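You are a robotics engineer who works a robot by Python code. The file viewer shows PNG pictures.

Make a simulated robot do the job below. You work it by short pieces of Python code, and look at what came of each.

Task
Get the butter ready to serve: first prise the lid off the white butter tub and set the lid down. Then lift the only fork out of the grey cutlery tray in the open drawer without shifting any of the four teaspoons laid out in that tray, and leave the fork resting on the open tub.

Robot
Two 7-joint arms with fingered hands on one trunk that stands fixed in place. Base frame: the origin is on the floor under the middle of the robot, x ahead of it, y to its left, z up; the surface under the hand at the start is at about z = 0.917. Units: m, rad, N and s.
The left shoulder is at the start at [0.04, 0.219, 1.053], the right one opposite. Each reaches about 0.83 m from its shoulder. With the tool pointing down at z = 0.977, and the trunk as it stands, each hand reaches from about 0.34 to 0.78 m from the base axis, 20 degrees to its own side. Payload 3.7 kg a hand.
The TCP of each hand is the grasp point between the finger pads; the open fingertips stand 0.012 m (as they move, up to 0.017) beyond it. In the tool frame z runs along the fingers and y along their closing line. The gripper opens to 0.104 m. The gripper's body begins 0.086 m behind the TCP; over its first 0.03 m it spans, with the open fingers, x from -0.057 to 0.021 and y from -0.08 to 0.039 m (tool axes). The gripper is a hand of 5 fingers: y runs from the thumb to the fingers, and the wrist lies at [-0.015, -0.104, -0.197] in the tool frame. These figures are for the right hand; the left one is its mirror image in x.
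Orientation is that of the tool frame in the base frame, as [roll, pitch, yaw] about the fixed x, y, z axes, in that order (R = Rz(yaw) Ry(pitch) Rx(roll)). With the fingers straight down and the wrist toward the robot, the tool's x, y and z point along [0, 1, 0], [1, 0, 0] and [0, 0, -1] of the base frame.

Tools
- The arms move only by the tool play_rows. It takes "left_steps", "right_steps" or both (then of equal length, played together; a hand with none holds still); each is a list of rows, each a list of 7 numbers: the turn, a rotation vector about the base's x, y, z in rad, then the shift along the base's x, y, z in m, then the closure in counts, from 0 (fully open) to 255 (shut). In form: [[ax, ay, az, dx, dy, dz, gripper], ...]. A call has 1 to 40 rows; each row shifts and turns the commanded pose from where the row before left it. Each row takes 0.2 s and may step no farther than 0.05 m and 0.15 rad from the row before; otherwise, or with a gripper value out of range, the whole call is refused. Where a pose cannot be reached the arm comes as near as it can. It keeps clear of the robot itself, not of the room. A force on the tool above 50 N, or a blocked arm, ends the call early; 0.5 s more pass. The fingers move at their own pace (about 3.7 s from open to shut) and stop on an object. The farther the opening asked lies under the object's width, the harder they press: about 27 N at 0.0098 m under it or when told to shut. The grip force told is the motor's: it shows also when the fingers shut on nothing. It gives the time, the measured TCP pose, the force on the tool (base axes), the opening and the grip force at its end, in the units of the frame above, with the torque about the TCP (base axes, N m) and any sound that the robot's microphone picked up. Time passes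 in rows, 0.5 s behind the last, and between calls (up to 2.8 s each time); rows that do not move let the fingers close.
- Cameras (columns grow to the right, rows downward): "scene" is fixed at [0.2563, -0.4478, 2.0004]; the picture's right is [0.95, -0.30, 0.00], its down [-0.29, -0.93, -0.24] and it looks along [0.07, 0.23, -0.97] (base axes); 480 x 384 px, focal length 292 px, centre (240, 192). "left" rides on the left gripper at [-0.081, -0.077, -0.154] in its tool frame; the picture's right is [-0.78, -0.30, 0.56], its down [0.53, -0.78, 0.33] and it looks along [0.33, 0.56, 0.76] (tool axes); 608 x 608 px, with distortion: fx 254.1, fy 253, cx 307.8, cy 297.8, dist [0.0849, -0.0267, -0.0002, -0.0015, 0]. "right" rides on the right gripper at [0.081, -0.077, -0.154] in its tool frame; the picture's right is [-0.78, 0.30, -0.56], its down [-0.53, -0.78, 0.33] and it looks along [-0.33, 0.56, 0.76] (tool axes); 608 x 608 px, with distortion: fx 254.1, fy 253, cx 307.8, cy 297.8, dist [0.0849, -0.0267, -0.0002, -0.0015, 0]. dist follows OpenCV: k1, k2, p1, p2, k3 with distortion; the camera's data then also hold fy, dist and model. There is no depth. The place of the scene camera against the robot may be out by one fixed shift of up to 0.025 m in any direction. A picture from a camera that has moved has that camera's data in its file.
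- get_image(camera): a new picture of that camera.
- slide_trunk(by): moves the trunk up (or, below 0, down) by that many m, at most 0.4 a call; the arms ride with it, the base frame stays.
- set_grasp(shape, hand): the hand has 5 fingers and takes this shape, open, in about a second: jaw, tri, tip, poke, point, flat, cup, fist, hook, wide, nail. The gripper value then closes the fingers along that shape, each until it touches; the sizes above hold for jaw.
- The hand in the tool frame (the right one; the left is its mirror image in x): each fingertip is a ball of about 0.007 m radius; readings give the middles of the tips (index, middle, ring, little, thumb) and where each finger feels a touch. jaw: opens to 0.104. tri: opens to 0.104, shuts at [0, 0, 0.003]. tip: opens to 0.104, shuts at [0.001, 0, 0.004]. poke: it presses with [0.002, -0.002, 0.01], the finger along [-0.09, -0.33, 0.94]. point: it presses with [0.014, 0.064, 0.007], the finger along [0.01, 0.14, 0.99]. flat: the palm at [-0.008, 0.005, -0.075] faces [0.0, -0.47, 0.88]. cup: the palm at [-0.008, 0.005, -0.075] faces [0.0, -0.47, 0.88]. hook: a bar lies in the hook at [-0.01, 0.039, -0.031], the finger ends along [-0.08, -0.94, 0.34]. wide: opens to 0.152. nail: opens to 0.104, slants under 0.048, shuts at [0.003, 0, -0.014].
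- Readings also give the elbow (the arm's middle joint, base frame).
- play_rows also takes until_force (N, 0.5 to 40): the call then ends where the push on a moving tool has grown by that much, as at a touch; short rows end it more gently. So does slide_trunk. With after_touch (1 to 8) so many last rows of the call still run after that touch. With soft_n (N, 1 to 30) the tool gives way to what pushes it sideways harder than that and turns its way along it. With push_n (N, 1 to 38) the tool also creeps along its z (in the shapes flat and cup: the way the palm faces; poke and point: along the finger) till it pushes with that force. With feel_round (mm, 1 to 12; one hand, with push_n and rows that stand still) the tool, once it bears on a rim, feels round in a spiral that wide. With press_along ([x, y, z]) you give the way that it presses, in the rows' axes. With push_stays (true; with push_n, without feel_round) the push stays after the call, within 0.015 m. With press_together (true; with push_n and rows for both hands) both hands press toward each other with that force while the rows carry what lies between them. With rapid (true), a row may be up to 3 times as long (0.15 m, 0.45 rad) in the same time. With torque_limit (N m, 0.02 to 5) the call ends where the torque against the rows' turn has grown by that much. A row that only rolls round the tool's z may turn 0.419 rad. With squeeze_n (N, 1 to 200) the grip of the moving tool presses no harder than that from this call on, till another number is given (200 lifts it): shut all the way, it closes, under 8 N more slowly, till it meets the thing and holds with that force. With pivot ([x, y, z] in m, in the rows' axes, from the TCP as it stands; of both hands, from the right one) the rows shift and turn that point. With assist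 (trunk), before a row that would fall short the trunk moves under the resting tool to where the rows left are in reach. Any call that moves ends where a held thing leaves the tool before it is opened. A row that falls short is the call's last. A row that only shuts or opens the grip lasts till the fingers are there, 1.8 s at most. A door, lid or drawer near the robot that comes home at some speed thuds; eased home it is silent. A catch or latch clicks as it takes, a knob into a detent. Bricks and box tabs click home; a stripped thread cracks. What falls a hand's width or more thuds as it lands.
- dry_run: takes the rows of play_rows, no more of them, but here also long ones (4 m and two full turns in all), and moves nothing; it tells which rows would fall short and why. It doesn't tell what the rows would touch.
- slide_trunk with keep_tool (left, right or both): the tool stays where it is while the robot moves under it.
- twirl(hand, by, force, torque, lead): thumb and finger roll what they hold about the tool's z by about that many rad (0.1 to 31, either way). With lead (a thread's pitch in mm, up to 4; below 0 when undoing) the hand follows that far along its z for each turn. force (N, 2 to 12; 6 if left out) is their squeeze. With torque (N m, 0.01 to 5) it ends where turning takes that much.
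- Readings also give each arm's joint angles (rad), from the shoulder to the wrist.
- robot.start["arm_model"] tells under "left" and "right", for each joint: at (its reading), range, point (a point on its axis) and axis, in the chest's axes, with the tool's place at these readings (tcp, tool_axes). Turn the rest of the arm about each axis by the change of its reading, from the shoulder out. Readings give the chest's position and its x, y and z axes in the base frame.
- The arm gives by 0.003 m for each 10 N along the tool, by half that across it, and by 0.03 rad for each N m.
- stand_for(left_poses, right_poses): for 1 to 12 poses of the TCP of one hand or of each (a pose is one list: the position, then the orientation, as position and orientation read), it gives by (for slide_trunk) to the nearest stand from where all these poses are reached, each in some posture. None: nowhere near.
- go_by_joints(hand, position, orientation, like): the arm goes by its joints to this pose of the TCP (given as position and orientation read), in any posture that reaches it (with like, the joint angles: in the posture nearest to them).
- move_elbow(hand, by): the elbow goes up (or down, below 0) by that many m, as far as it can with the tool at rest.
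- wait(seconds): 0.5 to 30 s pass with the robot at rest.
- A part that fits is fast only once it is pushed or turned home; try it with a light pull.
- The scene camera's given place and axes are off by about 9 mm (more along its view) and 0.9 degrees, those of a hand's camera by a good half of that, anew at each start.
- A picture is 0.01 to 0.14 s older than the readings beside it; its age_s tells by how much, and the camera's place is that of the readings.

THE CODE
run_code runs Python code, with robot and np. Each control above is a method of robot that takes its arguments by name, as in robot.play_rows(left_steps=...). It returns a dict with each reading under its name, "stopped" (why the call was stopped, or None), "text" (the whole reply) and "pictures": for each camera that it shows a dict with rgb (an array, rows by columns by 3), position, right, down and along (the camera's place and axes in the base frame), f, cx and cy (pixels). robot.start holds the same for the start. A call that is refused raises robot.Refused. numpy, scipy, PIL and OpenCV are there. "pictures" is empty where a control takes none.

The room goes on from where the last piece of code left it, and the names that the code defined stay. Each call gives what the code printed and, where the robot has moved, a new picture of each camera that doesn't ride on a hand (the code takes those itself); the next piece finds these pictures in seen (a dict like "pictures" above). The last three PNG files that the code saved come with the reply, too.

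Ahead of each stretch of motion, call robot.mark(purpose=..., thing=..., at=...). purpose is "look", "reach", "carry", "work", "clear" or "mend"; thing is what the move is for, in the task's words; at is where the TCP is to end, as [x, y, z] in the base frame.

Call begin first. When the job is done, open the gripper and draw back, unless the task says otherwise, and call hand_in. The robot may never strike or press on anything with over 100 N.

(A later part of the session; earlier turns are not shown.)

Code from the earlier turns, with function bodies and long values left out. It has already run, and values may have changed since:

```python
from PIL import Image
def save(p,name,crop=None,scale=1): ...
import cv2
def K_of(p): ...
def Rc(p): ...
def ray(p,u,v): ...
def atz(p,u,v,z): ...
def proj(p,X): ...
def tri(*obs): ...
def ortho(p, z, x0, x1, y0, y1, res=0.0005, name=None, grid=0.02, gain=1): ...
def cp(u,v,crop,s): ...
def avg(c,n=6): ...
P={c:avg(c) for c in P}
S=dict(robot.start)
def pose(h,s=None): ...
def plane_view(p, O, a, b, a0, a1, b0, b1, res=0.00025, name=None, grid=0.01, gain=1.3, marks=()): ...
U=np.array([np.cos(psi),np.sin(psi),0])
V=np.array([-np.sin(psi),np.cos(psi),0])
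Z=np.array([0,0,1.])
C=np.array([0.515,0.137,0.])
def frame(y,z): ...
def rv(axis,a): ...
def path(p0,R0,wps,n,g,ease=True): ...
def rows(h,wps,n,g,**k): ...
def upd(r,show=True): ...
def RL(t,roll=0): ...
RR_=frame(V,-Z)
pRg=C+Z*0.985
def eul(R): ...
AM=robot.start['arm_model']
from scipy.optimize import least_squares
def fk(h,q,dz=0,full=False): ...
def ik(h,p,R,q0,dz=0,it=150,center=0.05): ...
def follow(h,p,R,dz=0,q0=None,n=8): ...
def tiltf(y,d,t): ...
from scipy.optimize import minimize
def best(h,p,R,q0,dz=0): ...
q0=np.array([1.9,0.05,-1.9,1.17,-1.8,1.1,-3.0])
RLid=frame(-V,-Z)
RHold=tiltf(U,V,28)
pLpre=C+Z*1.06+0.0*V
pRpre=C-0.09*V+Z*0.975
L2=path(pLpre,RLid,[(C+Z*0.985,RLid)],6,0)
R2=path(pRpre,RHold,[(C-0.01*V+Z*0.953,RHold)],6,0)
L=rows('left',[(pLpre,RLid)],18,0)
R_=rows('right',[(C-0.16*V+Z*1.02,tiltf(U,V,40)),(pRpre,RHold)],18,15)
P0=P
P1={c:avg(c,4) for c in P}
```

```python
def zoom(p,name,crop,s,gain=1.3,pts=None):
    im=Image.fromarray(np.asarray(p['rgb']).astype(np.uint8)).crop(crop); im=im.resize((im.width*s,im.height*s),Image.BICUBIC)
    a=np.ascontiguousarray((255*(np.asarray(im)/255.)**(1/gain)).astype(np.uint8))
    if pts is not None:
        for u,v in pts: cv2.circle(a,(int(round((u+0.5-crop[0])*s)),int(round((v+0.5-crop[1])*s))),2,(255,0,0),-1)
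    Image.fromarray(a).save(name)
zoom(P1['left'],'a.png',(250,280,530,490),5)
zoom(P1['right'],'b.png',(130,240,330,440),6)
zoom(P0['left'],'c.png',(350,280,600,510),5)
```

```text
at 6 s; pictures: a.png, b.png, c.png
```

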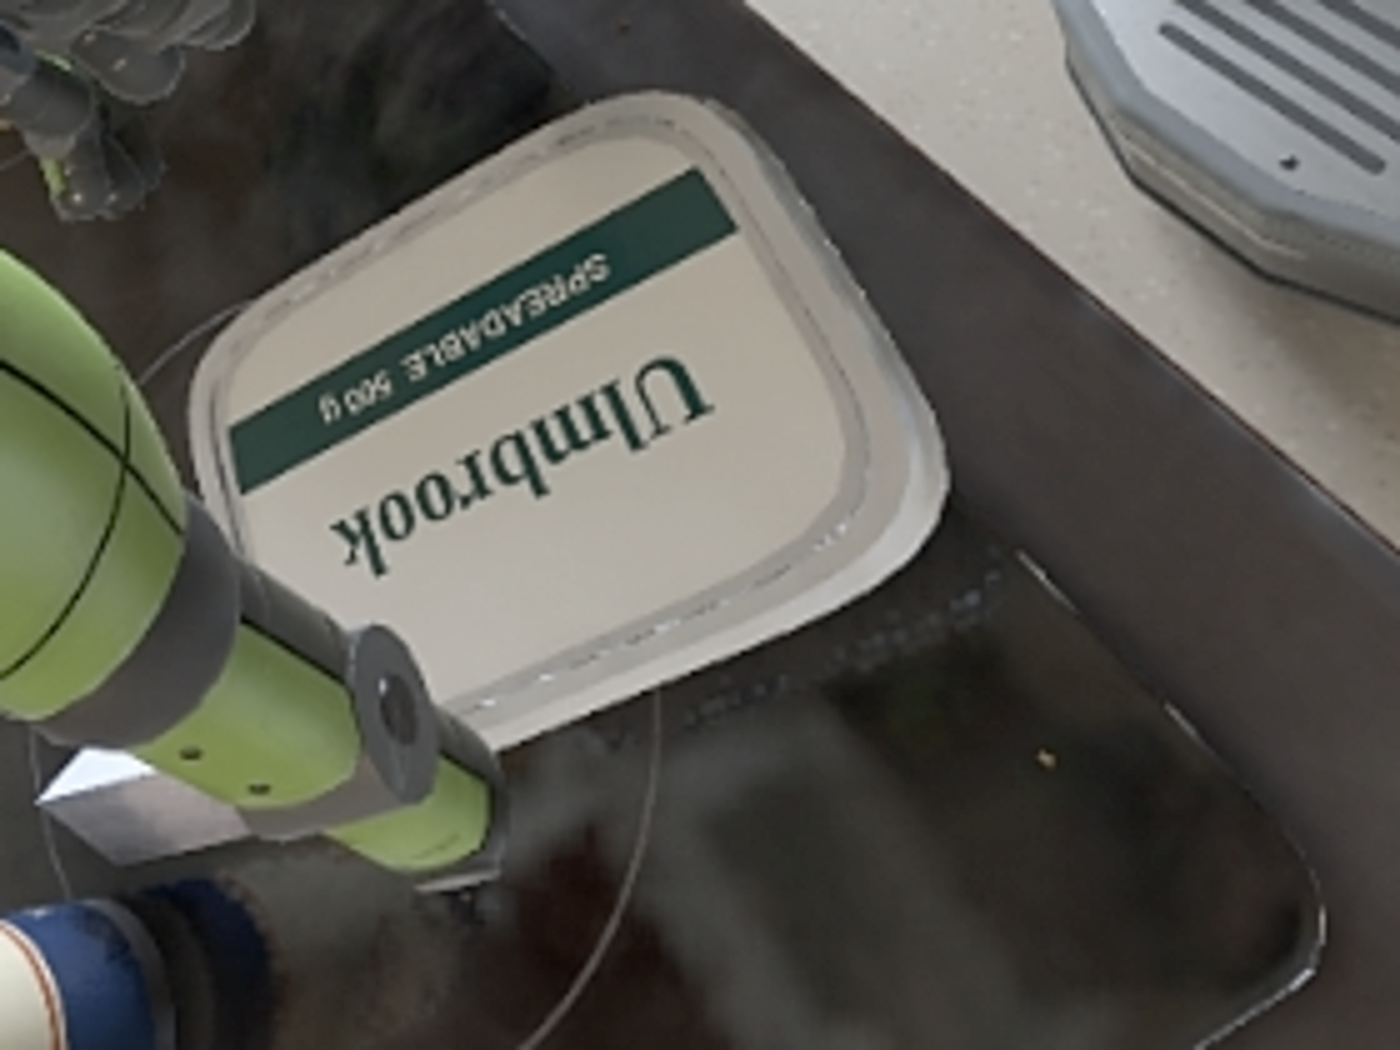

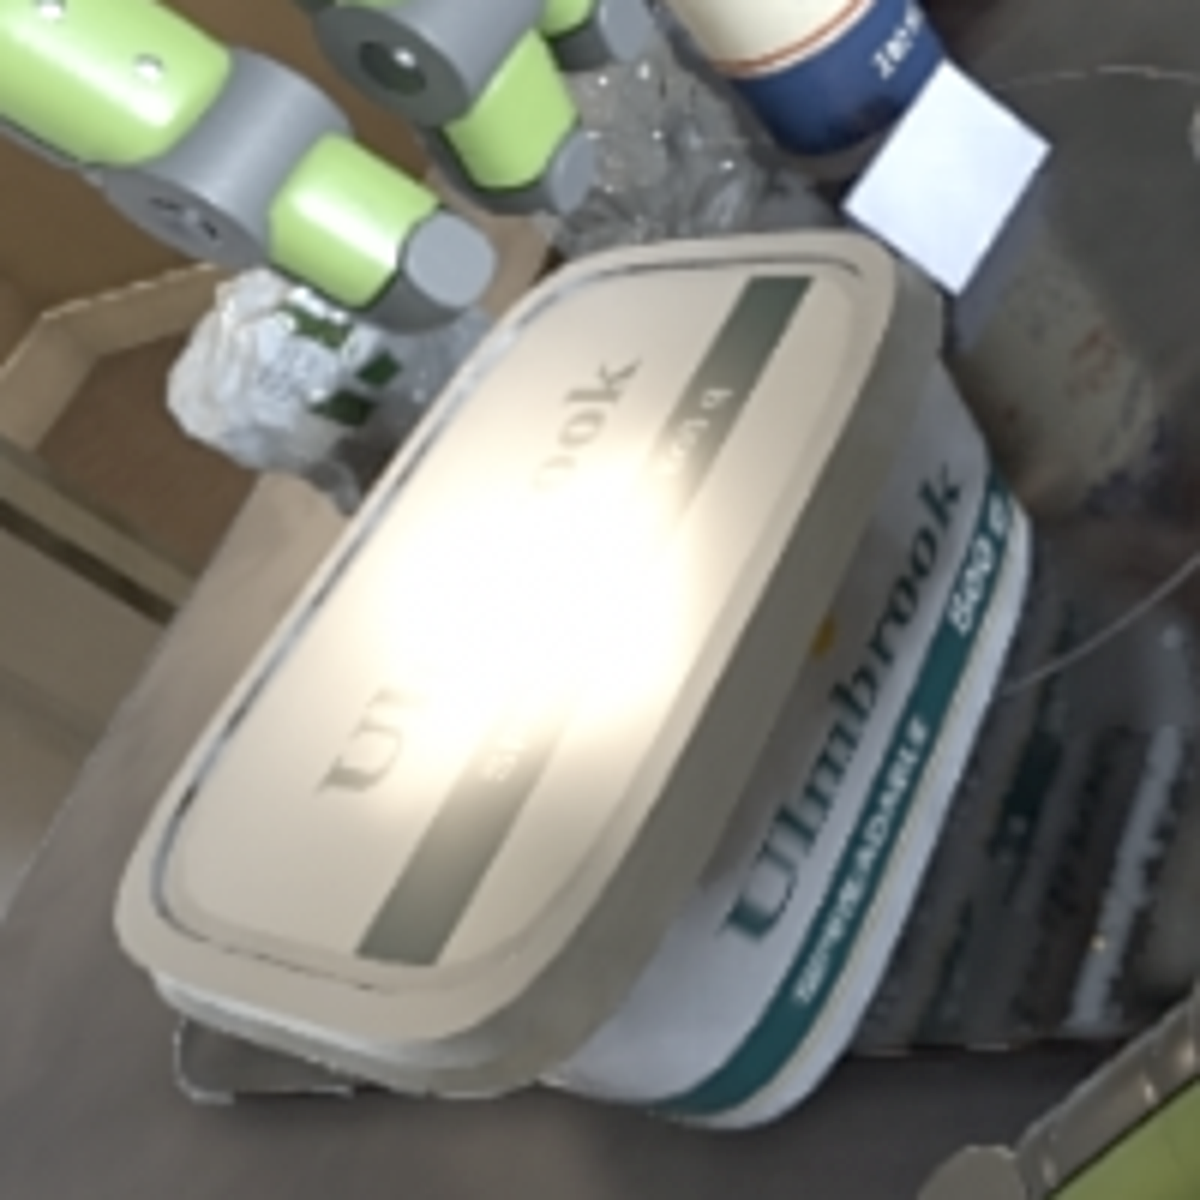

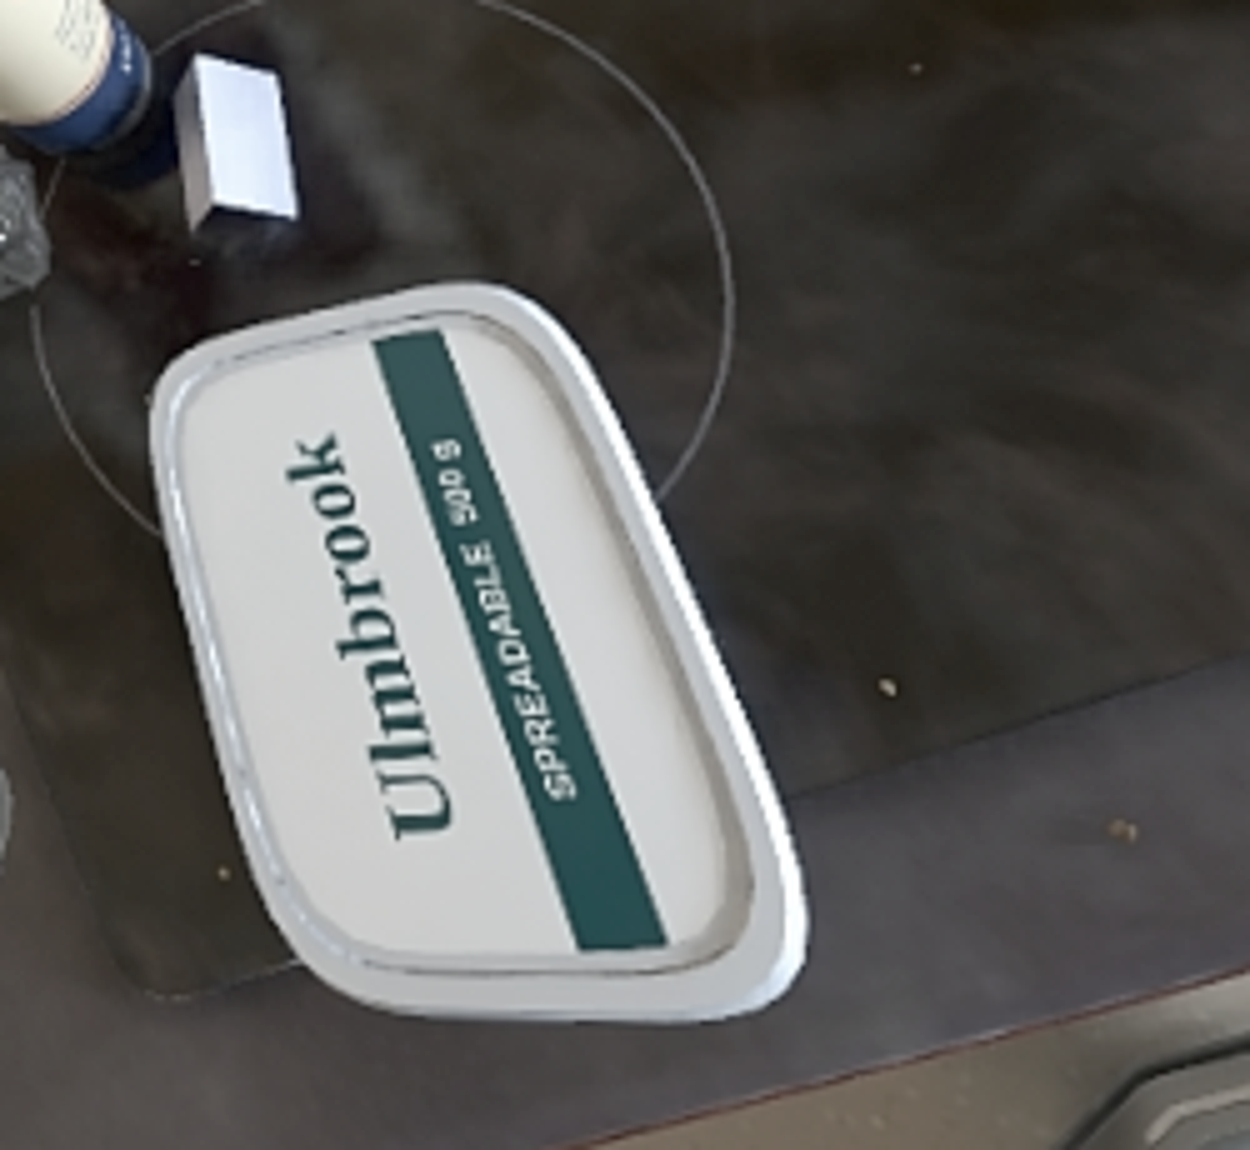

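```python
def atx(p,u,v,x):
    o,r=ray(p,u,v); return o+r*(x-o[0])/r[0]
for nm,p,pts in [('L0',P0['left'],[(437,87),(581,279),(305,260),(729,131),(468,395)]),('R1',P1['right'],[(564,191),(732,91),(303,58)]),('R0',P0['right'],[(356,49),(523,212),(770,192),(886,333),(648,336),(750,435)])]:
    for q in pts: print(nm,q,atx(p,*cp(*q,(0,0),2),0.965))
zoom(P0['left'],'a.png',(130,20,400,270),4)
zoom(P1['right'],'b.png',(120,0,400,200),4)
zoom(P0['right'],'c.png',(0,0,340,220),4)
```

```text
L0 (437, 87) [0.965  0.1141 1.2184]
L0 (581, 279) [0.965  0.1126 1.0708]
L0 (305, 260) [0.965  0.2607 1.2191]
L0 (729, 131) [ 0.965  -0.0363  1.0685]
L0 (468, 395) [0.965  0.261  1.0689]
R1 (564, 191) [0.965  0.1096 1.0624]
R1 (732, 91) [ 0.965  -0.0388  1.0603]
R1 (303, 58) [0.965  0.2573 1.2133]
R0 (356, 49) [0.965  0.1095 1.0706]
R0 (523, 212) [ 0.965  -0.0387  1.0701]
R0 (770, 192) [ 0.965  -0.1866  1.2153]
R0 (886, 333) [ 0.965  -0.3338  1.2145]
R0 (648, 336) [ 0.965  -0.1837  1.0683]
R0 (750, 435) [ 0.965  -0.332   1.0662]
at 6 s; pictures: a.png, b.png, c.png
```

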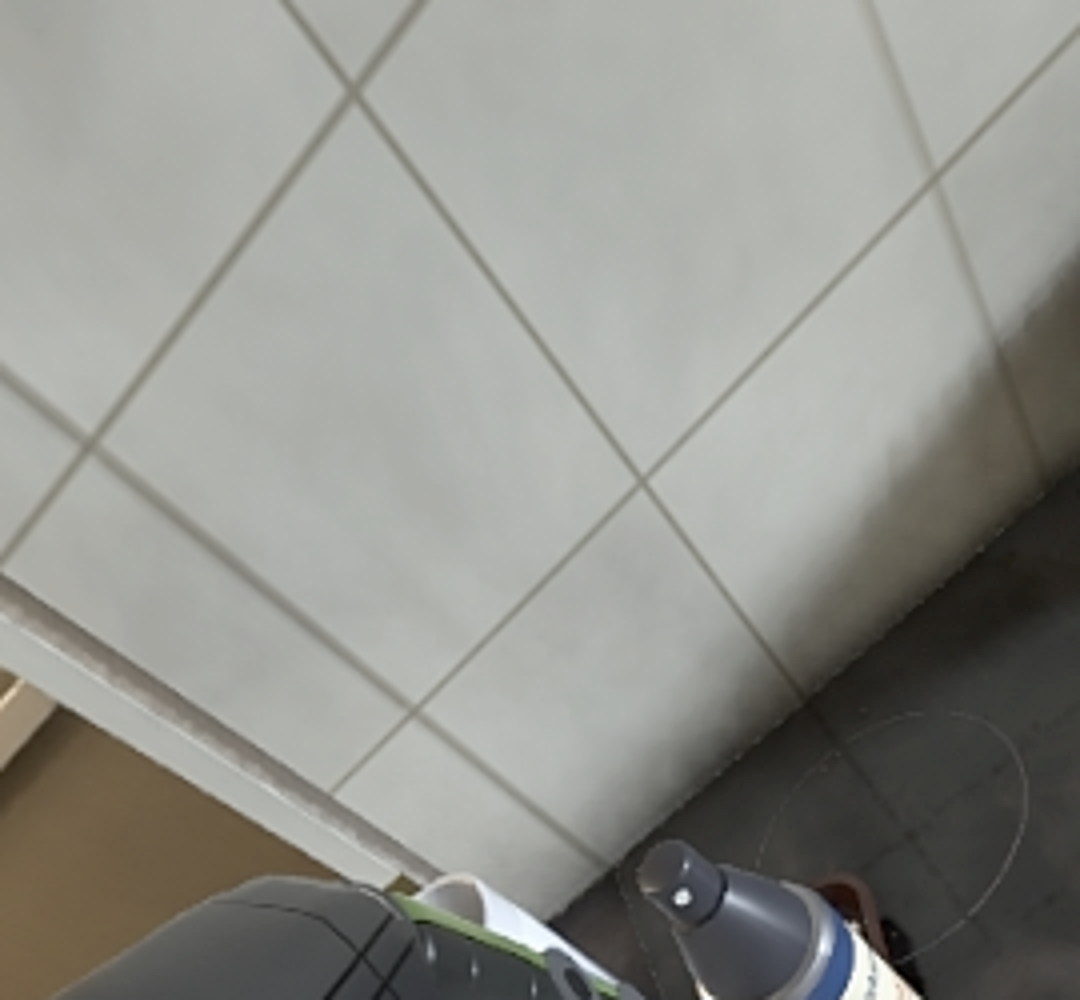

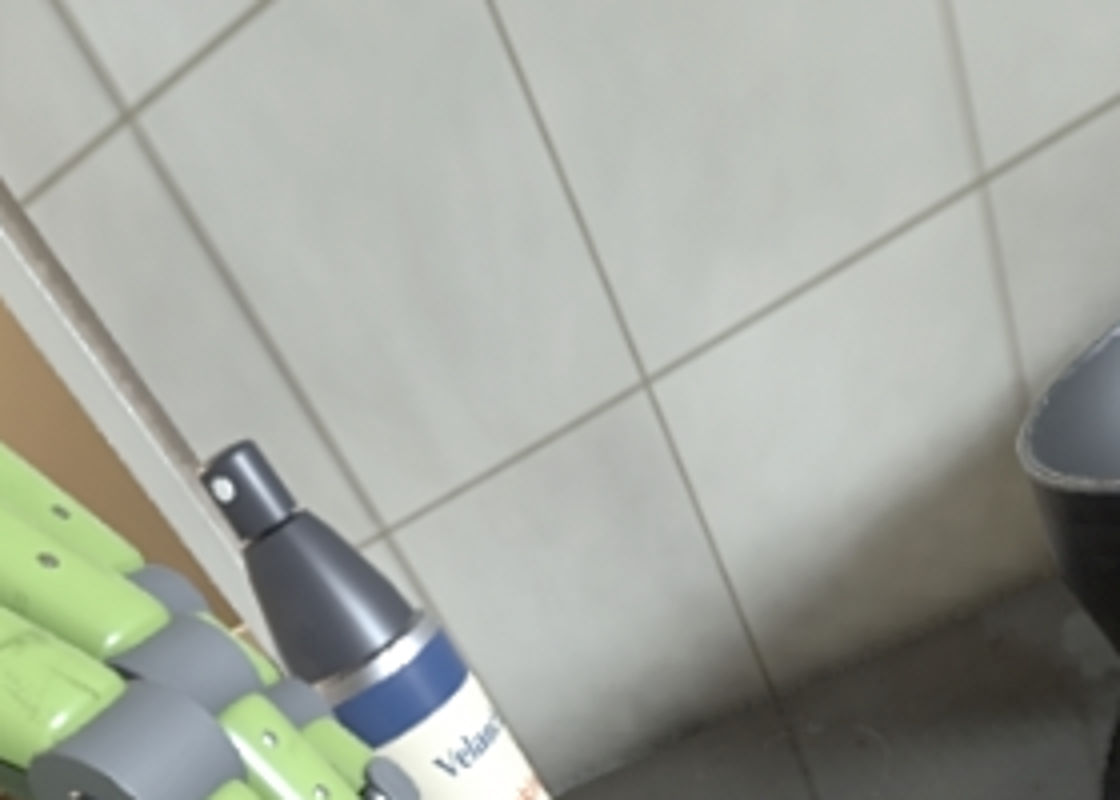

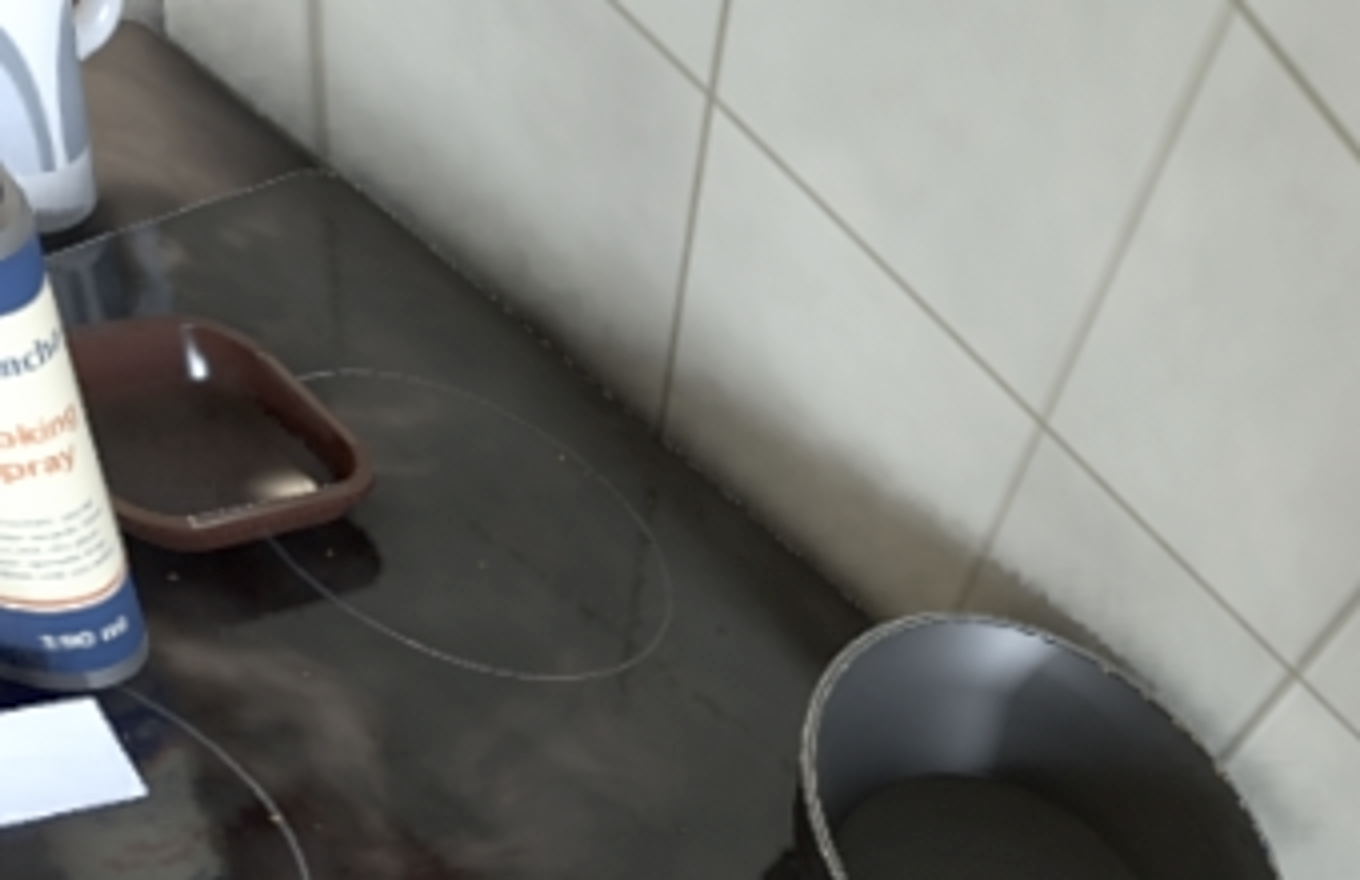

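```python
VW={'L0':P0['left'],'L1':P1['left'],'R0':P0['right'],'R1':P1['right']}
OB=[]
def add(v,crop,s,**k):
    for n,q in k.items(): OB.append((v,n,cp(*q,crop,s)))
add('L0',(350,280),5,A=(578,950),B=(668,944),Cc=(371,342),D=(441,330),cr1=(224,873),b1=(196,55),b2=(277,72),b3=(298,220),b4=(212,206),Us=(399,840),cr2=(1123,830))
add('L1',(250,280),5,A=(738,230),B=(697,166),Cc=(241,496),D=(229,429),cr1=(1046,758),b1=(37,802),Us=(714,407),cr2=(622,28))
add('R1',(130,240),6,A=(357,957),B=(434,966),Cc=(751,276),D=(812,278),b1=(947,60),b2=(1050,148),b3=(955,295),b4=(845,207),Us=(320,797))
add('R0',(0,0),4,b1=(93,698),b2=(147,795),t1=(712,95),t2=(1043,423))
add('L0',(130,20),4,t1=(643,481),t2=(936,180),t3=(91,443),t4=(413,710),noz=(682,897))
add('R1',(120,0),4,t1=(647,381),t2=(984,180),t3=(127,116),t4=(387,533),noz=(223,489))
def cal(p,x):
    q=dict(p); R=Rc(p); Uu,_,Vt=np.linalg.svd(R); R=Uu@Vt
    q['position']=np.array(p['position'])+R@x[:3]; R=R@cv2.Rodrigues(np.array(x[3:6],float))[0]
    q['right'],q['down'],q['along']=R.T; return q
def BA(extra=None):
    names=sorted({o[1] for o in OB}); vs=sorted(VW)
    X0=np.array([tri(*[(VW[v],*uv) for v,n,uv in OB if n==nm])[0] for nm in names])
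    def unpack(x):
        cams={v:cal(VW[v],(x[:6] if v[0]=='L' else x[6:12])+x[12+6*i:18+6*i]) for i,v in enumerate(vs)}
        return cams,dict(zip(names,x[12+6*len(vs):].reshape(-1,3)))
    def res(x):
        cams,X=unpack(x)
        r=[(proj(cams[v],X[n])[0]-uv)/0.4 for v,n,uv in OB]
        r.append(x[:12]/np.tile([.003]*3+[.005]*3,2)); r.append(x[12:12+6*len(vs)]/np.tile([.0004]*3+[.0015]*3,len(vs)))
        r.append(np.array([X['A'][2]-X['Cc'][2],X['B'][2]-X['D'][2],X['t1'][2]-X['t2'][2],X['t1'][2]-X['t4'][2],X['t3'][0]-X['t4'][0]])/0.0007)
        if extra: r.append(extra(cams,X))
        return np.concatenate(r)
    s=least_squares(res,np.r_[np.zeros(12+6*len(vs)),X0.ravel()],x_scale=0.003)
    cams,X=unpack(s.x); sd=np.sqrt(np.diag(np.linalg.inv(s.jac.T@s.jac)))
    print('L',s.x[:6],sd[:6]);print('R',s.x[6:12],sd[6:12]);print('rms px',0.4*np.sqrt(np.mean(s.fun[:2*len(OB)]**2)))
    for i,n in enumerate(names): print(n,X[n],sd[12+6*len(vs):].reshape(-1,3)[i])
    return cams,X,s.x[:6],s.x[6:12]
CM,XP,xL,xR=BA()
zt=XP['A'][2]+0.003
ims=[plane_view(CM[v],C+Z*zt,U,-V,-0.085,0.085,-0.065,0.065,res=0.0002,name=n) for v,n in[('L0','a.png'),('L1','b.png'),('R1','c.png')]]
```

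```text
L [ 0.0017  0.0013  0.0065  0.0026 -0.003   0.0014] [0.0012 0.0009 0.0011 0.0023 0.0032 0.0024]
R [-0.0004 -0.0016  0.0008 -0.0035  0.0037 -0.0079] [0.0018 0.0015 0.0012 0.0026 0.0026 0.0023]
rms px 0.16081719667943545
A [0.4606 0.1413 0.9845] [0.0007 0.0007 0.0026]
B [0.458  0.1272 0.9848] [0.0007 0.0007 0.0026]
Cc [0.5708 0.114  0.9846] [0.0007 0.0007 0.0026]
D [0.5662 0.1005 0.9847] [0.0007 0.0008 0.0026]
Us [0.484  0.1614 0.9843] [0.0006 0.0006 0.0026]
b1 [0.6774 0.1155 0.9451] [0.0015 0.0008 0.0031]
b2 [0.6709 0.1009 0.9182] [0.0015 0.001  0.0033]
b3 [0.6268 0.1187 0.9193] [0.0012 0.001  0.0033]
b4 [0.6335 0.1337 0.9454] [0.0013 0.0009 0.0031]
cr1 [0.4888 0.2213 0.9183] [0.0007 0.0008 0.0041]
cr2 [0.4479 0.0517 0.9124] [0.0009 0.0013 0.0035]
noz [0.6936 0.1551 1.1147] [0.0016 0.0007 0.002 ]
t1 [0.9762 0.1146 1.0608] [0.0045 0.0012 0.0027]
t2 [ 0.9754 -0.0364  1.0606] [0.0046 0.0018 0.0027]
t3 [0.9771 0.266  1.2127] [0.005  0.0021 0.0018]
t4 [0.9773 0.2664 1.0609] [0.005  0.0021 0.0028]
at 6 s; pictures: a.png, b.png, c.png
```

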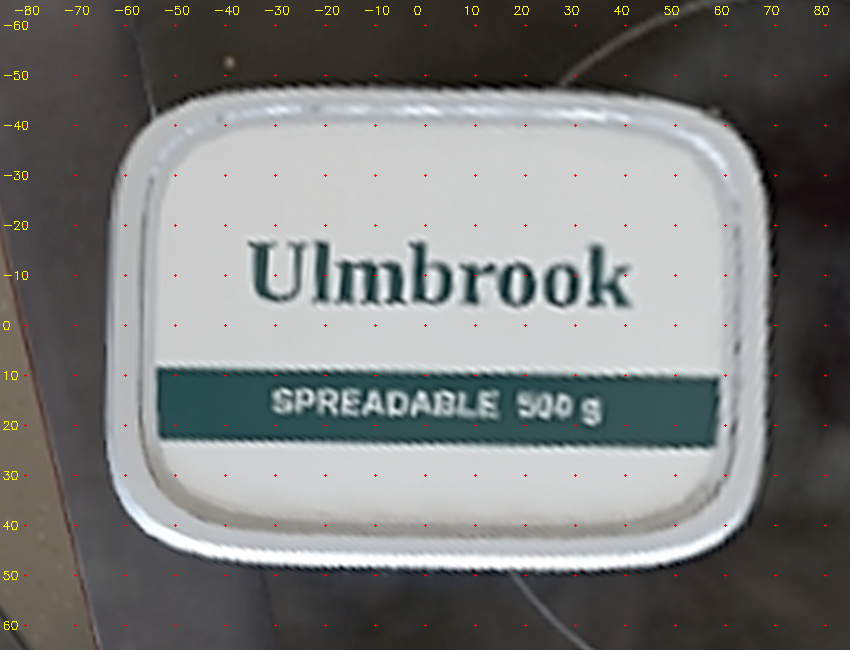

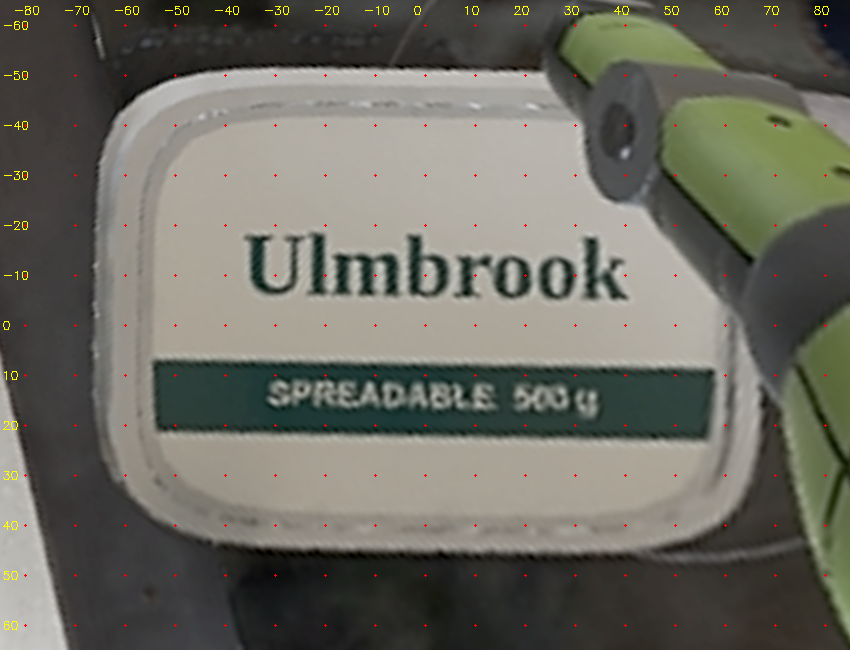

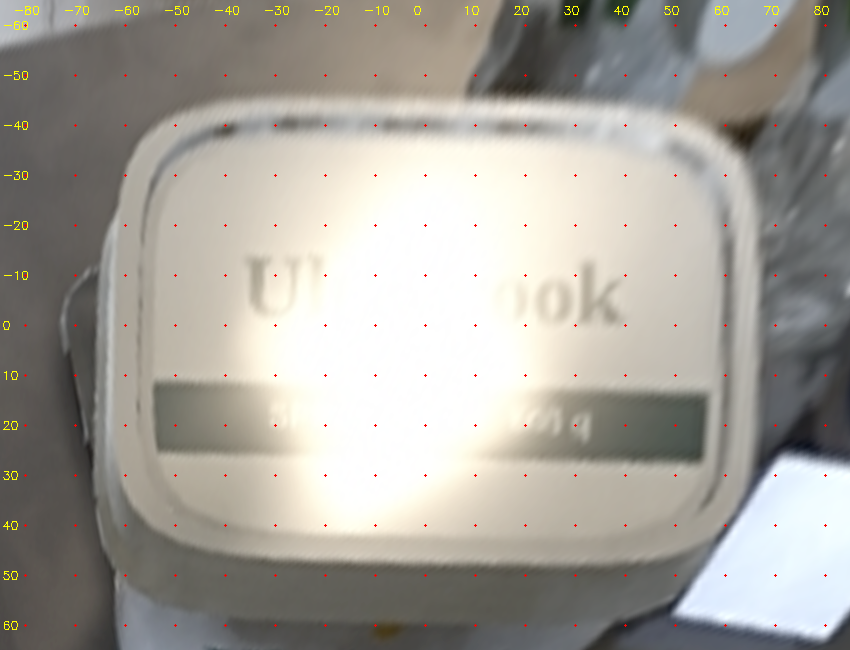

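```python
C=C+0.0025*U; psi=np.radians(-13.8); U=np.array([np.cos(psi),np.sin(psi),0]); V=np.array([-np.sin(psi),np.cos(psi),0])
print(C)
def sup(a,b,z,n=5,c=None,N=120):
    t=np.linspace(0,2*np.pi,N,endpoint=False); r=(np.abs(np.cos(t))**n+np.abs(np.sin(t))**n)**(-1/n)
    return (C if c is None else c)+np.outer(a*r*np.cos(t),U)+np.outer(b*r*np.sin(t),V)+Z*z
pts=np.r_[sup(.0655,.047,.9865),sup(.0655,.047,.975),sup(.055,.038,.917)]
zoom(CM['R1'],'a.png',(130,240,330,440),6,pts=proj(CM['R1'],pts))
plane_view(CM['R1'],C+Z*0.917,U,-V,-0.085,0.085,-0.065,0.065,res=0.0002,name='b.png')
def tips(h,s=None):
    p,R=pose(h,s); return np.array((s or S)[h+'_fingertips'])@R.T+p
zoom(CM['R1'],'c.png',(0,80,400,520),3,pts=proj(CM['R1'],np.r_[tips('left'),tips('right')]))
```

```text
[0.5174 0.1364 0.    ]
at 6 s; pictures: a.png, b.png, c.png
```

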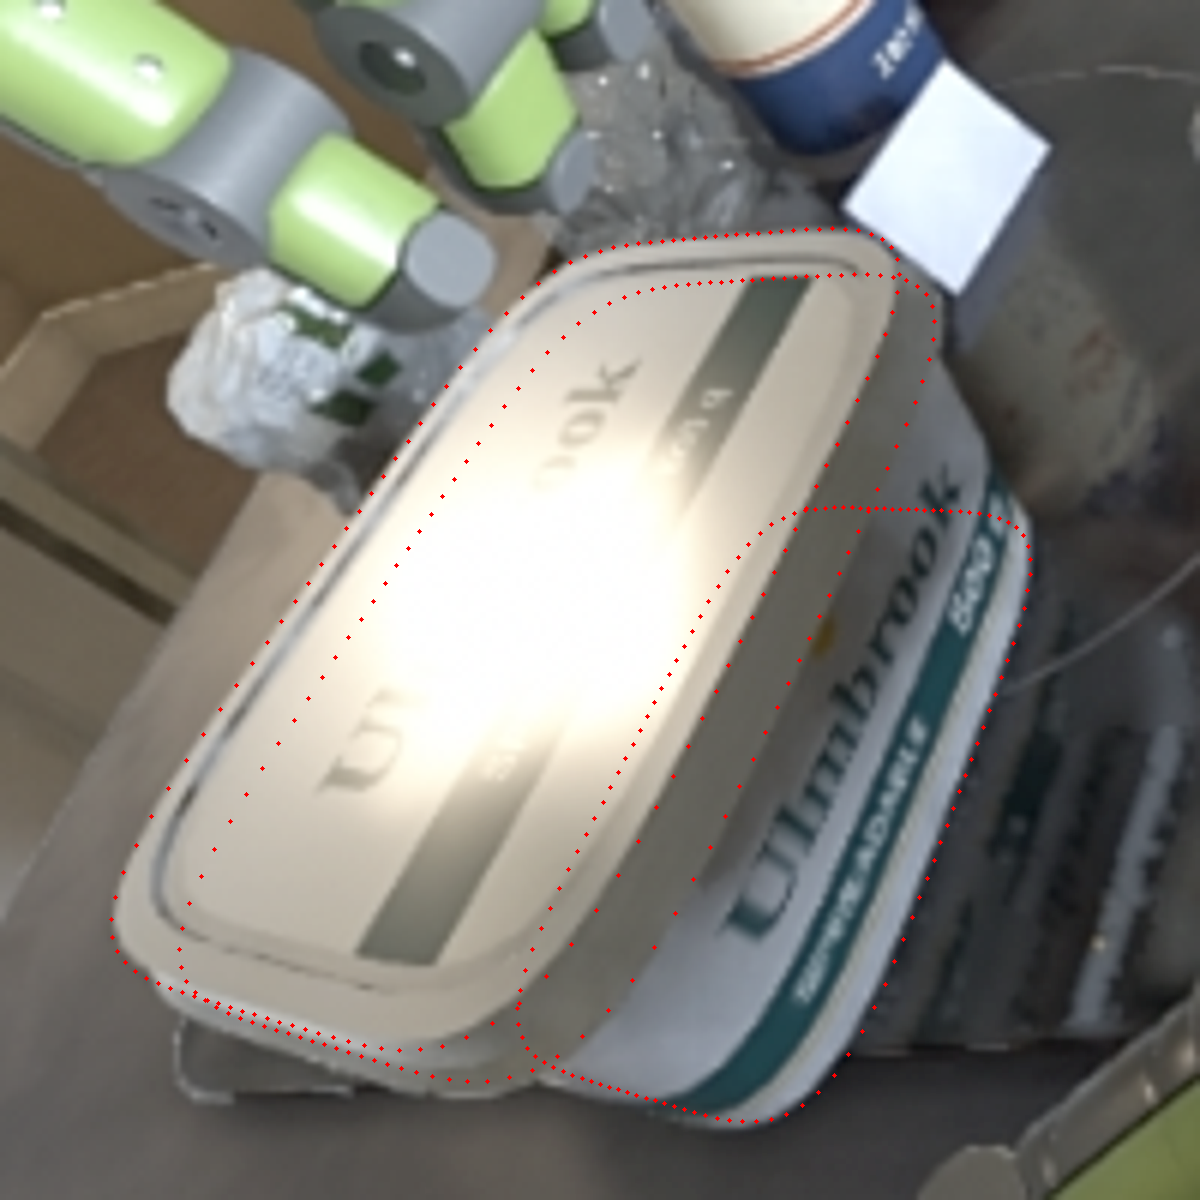

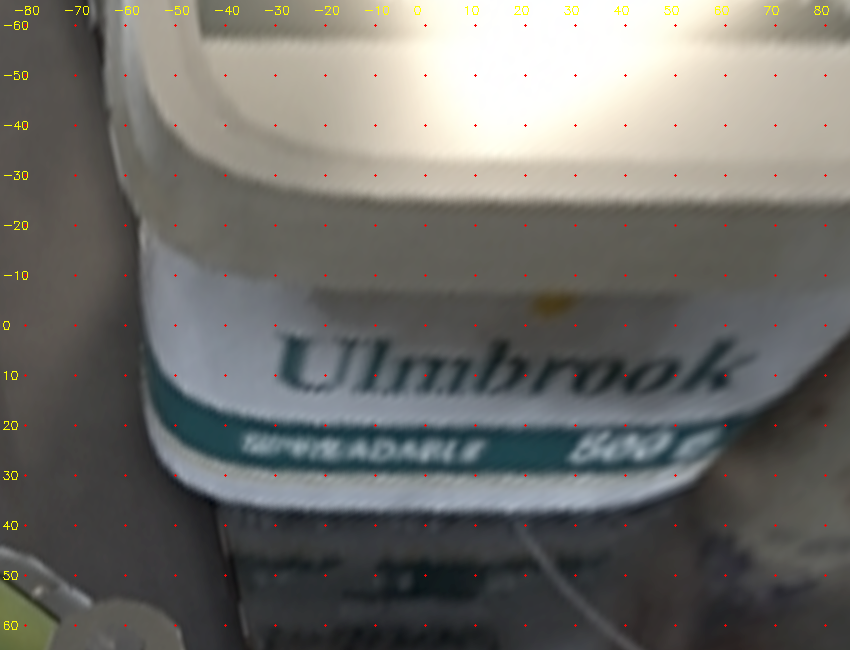

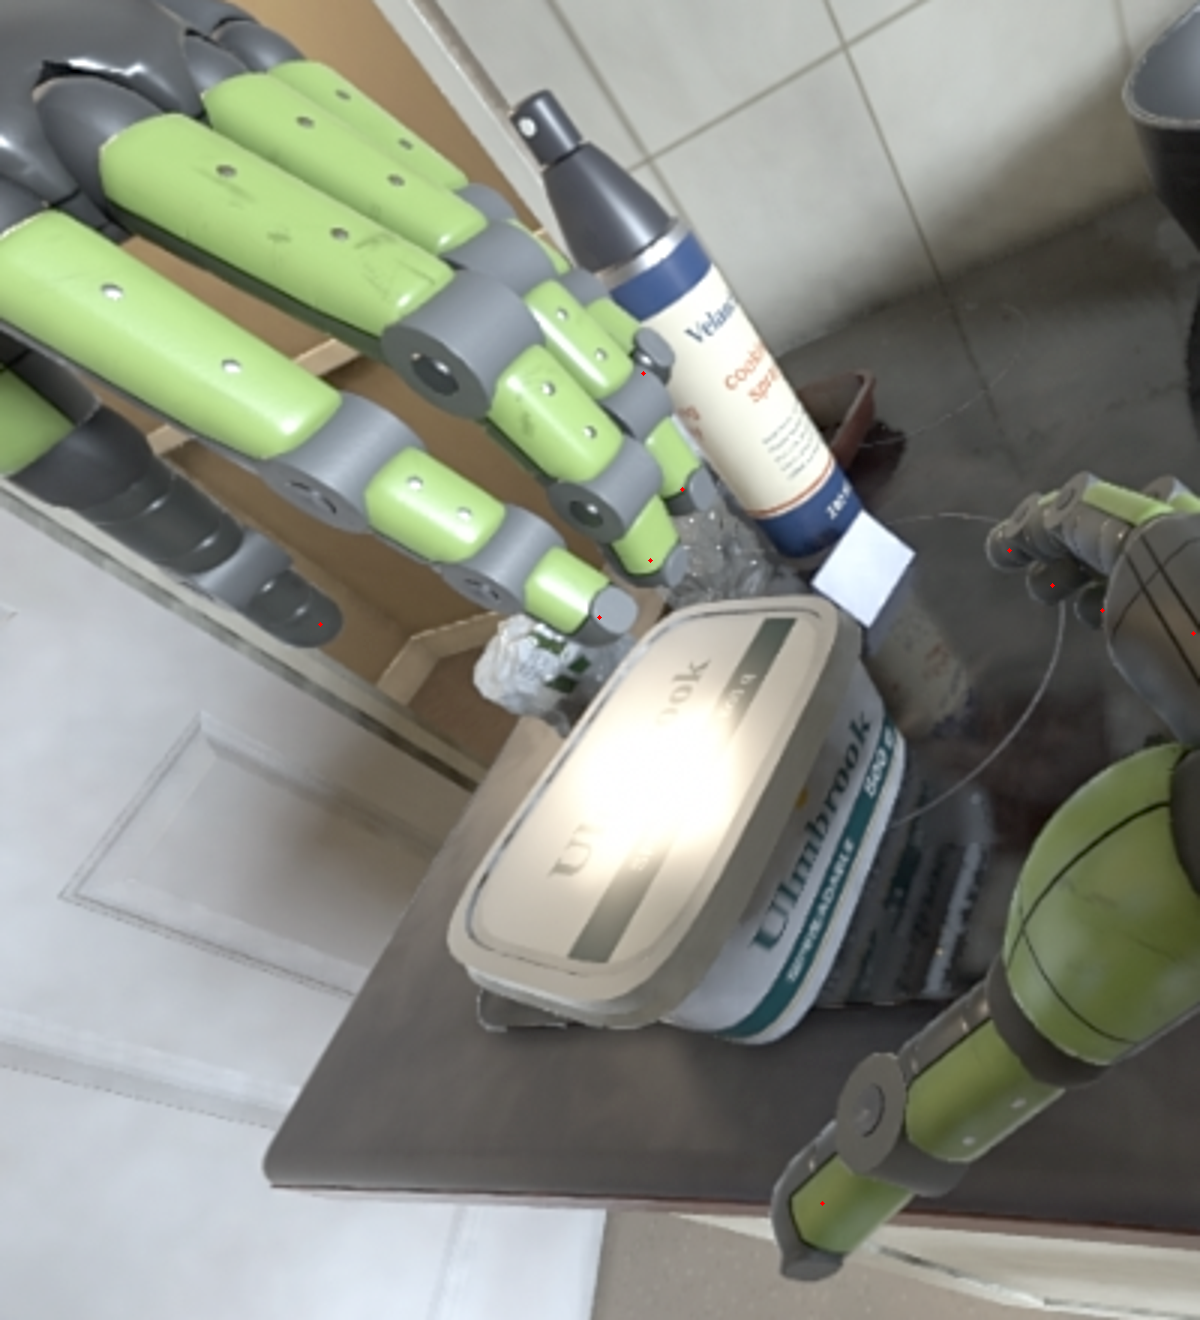

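```python
pL,RLm=pose('left')
for n,a,b in [('PIP',(305,492),(543,528)),('DIP',(480,590),(581,549))]:
    X,e=tri((CM['R1'],*cp(*a,(0,80),3)),(CM['L1'],*cp(*b,(0,0),2))); print(n,RLm.T@(X-pL),e)
zoom(CM['L1'],'a.png',(180,220,380,470),5)
zoom(CM['L1'],'b.png',(240,160,400,340),6,pts=proj(CM['L1'],tips('right')))
```

```text
PIP [-0.0162  0.045  -0.0395] [np.float64(0.0006014403499642434), np.float64(0.0006014403499641146)]
DIP [-0.0139  0.0515 -0.0139] [np.float64(0.00011834083934052026), np.float64(0.00011834083934030504)]
at 6 s; pictures: a.png, b.png
```

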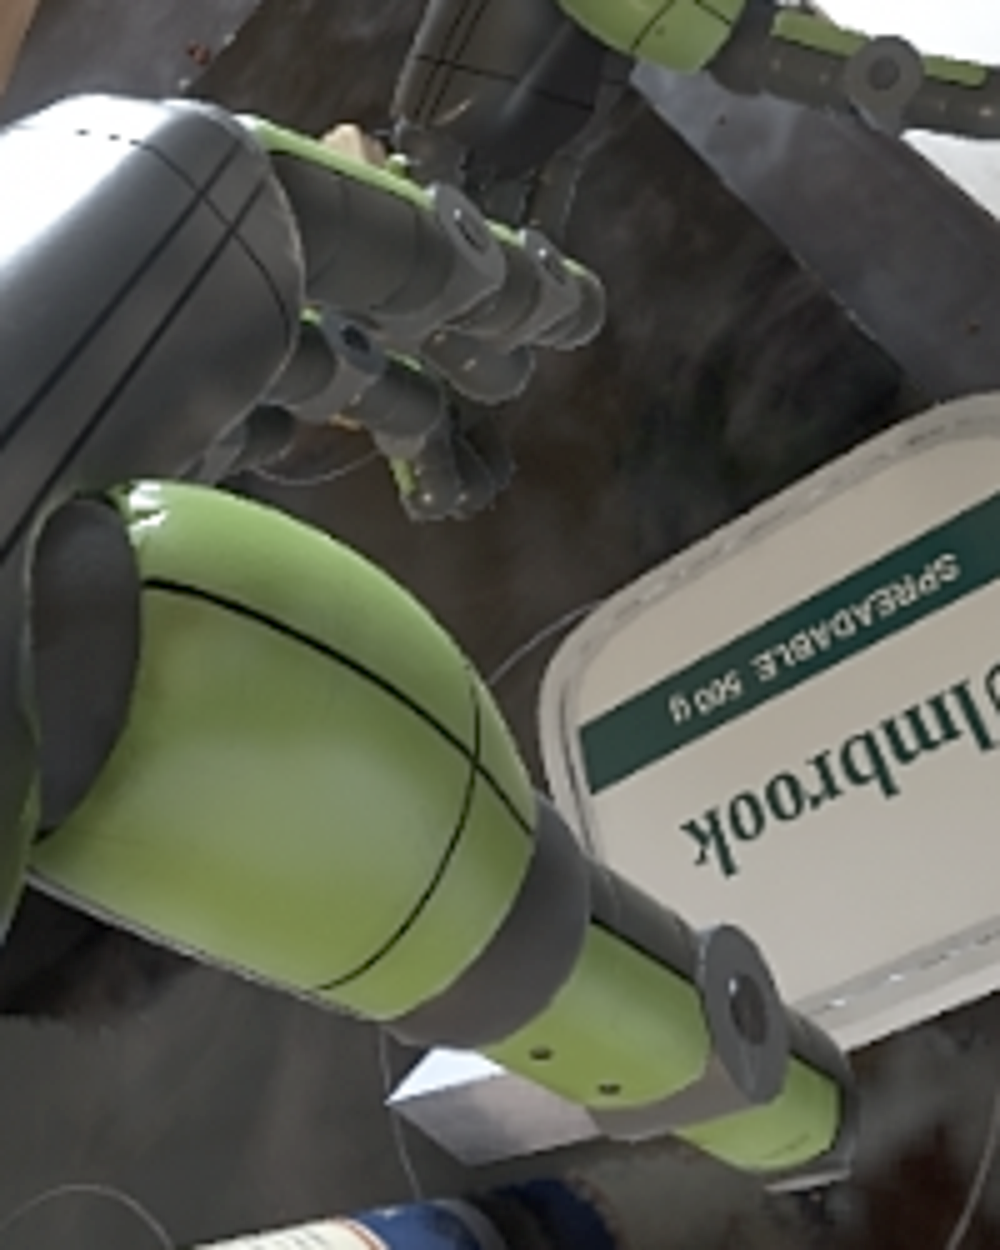

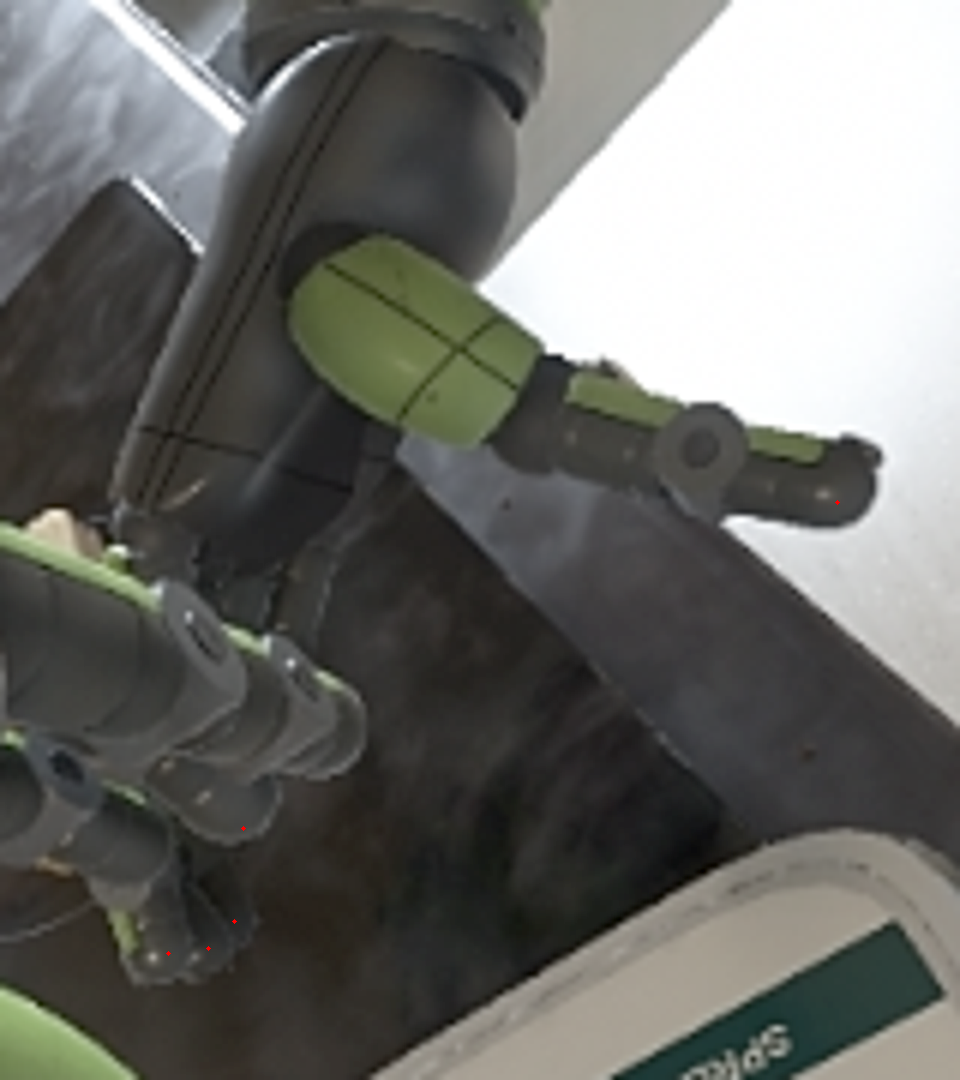

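```python
from scipy.spatial import cKDTree
body=np.concatenate([sup(.055+.006*t,.0375+.0055*t,.917+.057*t,N=360) for t in np.linspace(0,1,58)])
lid=np.concatenate([sup(.066,.0472,z,N=360) for z in np.linspace(.974,.9865,13)])
Tb,Tl=cKDTree(body),cKDTree(lid)
def finger(k,o):
    y=o/2+0.007; zt=np.interp(o,[.08,.104,.142],[.007,.003,-.010]); 
    x,dz={'i':(.0065,0),'m':(-.011,.001),'r':(-.028,-.003),'t':(0,0)}[k]
    a=np.radians(np.interp(o,[.08,.104,.142],[14,25,45] if k=='t' else [9,17,31])); sg=-1 if k=='t' else 1
    s=np.linspace(0,0.05,26)[:,None]
    return np.array([x,sg*y,zt+dz])+s*np.array([0.02 if k=='i' else 0,-sg*np.sin(a),-np.cos(a)]), 0.007+0.03*s[:,0]+(0.001 if k=='t' else 0)
def holdpose(tilt,roll,yaw,v):
    R=rv(Z,np.radians(-yaw))@rv(V,np.radians(-roll))@tiltf(U,V,tilt)
    low=min((R@np.array(q))[2] for q in [(-.044,.06,-.021),(-.028,.063,-.002)])
    return C+v*V+Z*(0.917+0.009-low),R
def report(p,R):
    out=[]
    for k in 'imrt':
        res=[]
        for T,cl in((Tb,body),(Tl,lid)):
            for o in np.arange(.15,.085,-.001):
                q,r=finger(k,o); d,i=T.query(q@R.T+p); j=np.argmin(d-r)
                if d[j]<r[j]: break
            c=cl[i[j]]-C; res.append('%d(v%d z%d s%d)'%(o*1000,c@V*1000,c[2]*1000,j*2))
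        out.append(k+':'+'/'.join(res))
    return ' '.join(out)
for tilt in(22,28,35):
    for v in(-.018,-.024,-.028):
        p,R=holdpose(tilt,5,0,v); print(tilt,v,round(p[2],4),report(p,R))
print(R)
```

```text
22 -0.018 0.9536 i:132(v-32 z974 s18)/146(v-37 z977 s22) m:119(v-31 z955 s14)/85(v-46 z974 s40) r:104(v-27 z935 s2)/85(v-46 z974 s36) t:132(v-34 z958 s22)/85(v-46 z974 s44)
22 -0.024 0.9536 i:125(v-33 z973 s14)/137(v-36 z974 s14) m:113(v-31 z952 s8)/85(v-46 z974 s34) r:98(v-29 z933 s0)/85(v-45 z974 s32) t:122(v-33 z955 s14)/85(v-46 z974 s38)
22 -0.028 0.9536 i:121(v-31 z970 s8)/132(v-37 z974 s12) m:109(v-29 z950 s2)/85(v-45 z974 s30) r:93(v-32 z933 s0)/85(v-45 z974 s28) t:117(v-32 z953 s10)/85(v-46 z974 s34)
28 -0.018 0.9497 i:135(v-34 z974 s22)/150(v-36 z976 s24) m:118(v-31 z953 s14)/85(v-46 z974 s42) r:101(v-28 z931 s0)/85(v-46 z974 s40) t:134(v-35 z958 s26)/85(v-46 z974 s46)
28 -0.024 0.9497 i:126(v-33 z971 s16)/139(v-37 z974 s18) m:111(v-30 z948 s6)/85(v-46 z974 s38) r:94(v-31 z930 s0)/85(v-46 z974 s34) t:123(v-33 z953 s16)/85(v-46 z974 s42)
28 -0.028 0.9497 i:121(v-33 z969 s12)/133(v-38 z974 s16) m:108(v-29 z946 s2)/85(v-46 z974 s34) r:87(v-33 z929 s0)/85(v-46 z974 s30) t:117(v-31 z950 s10)/85(v-46 z974 s38)
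35 -0.018 0.9447 i:139(v-35 z974 s26)/150(v-37 z976 s28) m:117(v-31 z950 s14)/85(v-46 z974 s46) r:98(v-29 z927 s0)/85(v-46 z974 s42) t:137(v-36 z958 s30)/85(v-46 z974 s50)
35 -0.024 0.9447 i:129(v-34 z970 s20)/144(v-38 z974 s22) m:110(v-31 z945 s8)/85(v-46 z974 s42) r:89(v-32 z926 s0)/85(v-46 z974 s38) t:123(v-33 z951 s18)/85(v-46 z974 s46)
35 -0.028 0.9447 i:123(v-33 z966 s14)/135(v-40 z974 s22) m:106(v-29 z941 s2)/85(v-46 z974 s38) r:85(v-33 z926 s0)/85(v-46 z974 s34) t:117(v-32 z947 s12)/85(v-46 z974 s42)
[[ 0.0675  0.9674  0.2439]
 [ 0.574  -0.2376  0.7836]
 [ 0.816   0.0872 -0.5714]]
at 6 s; pictures: none, as the robot has not moved
```

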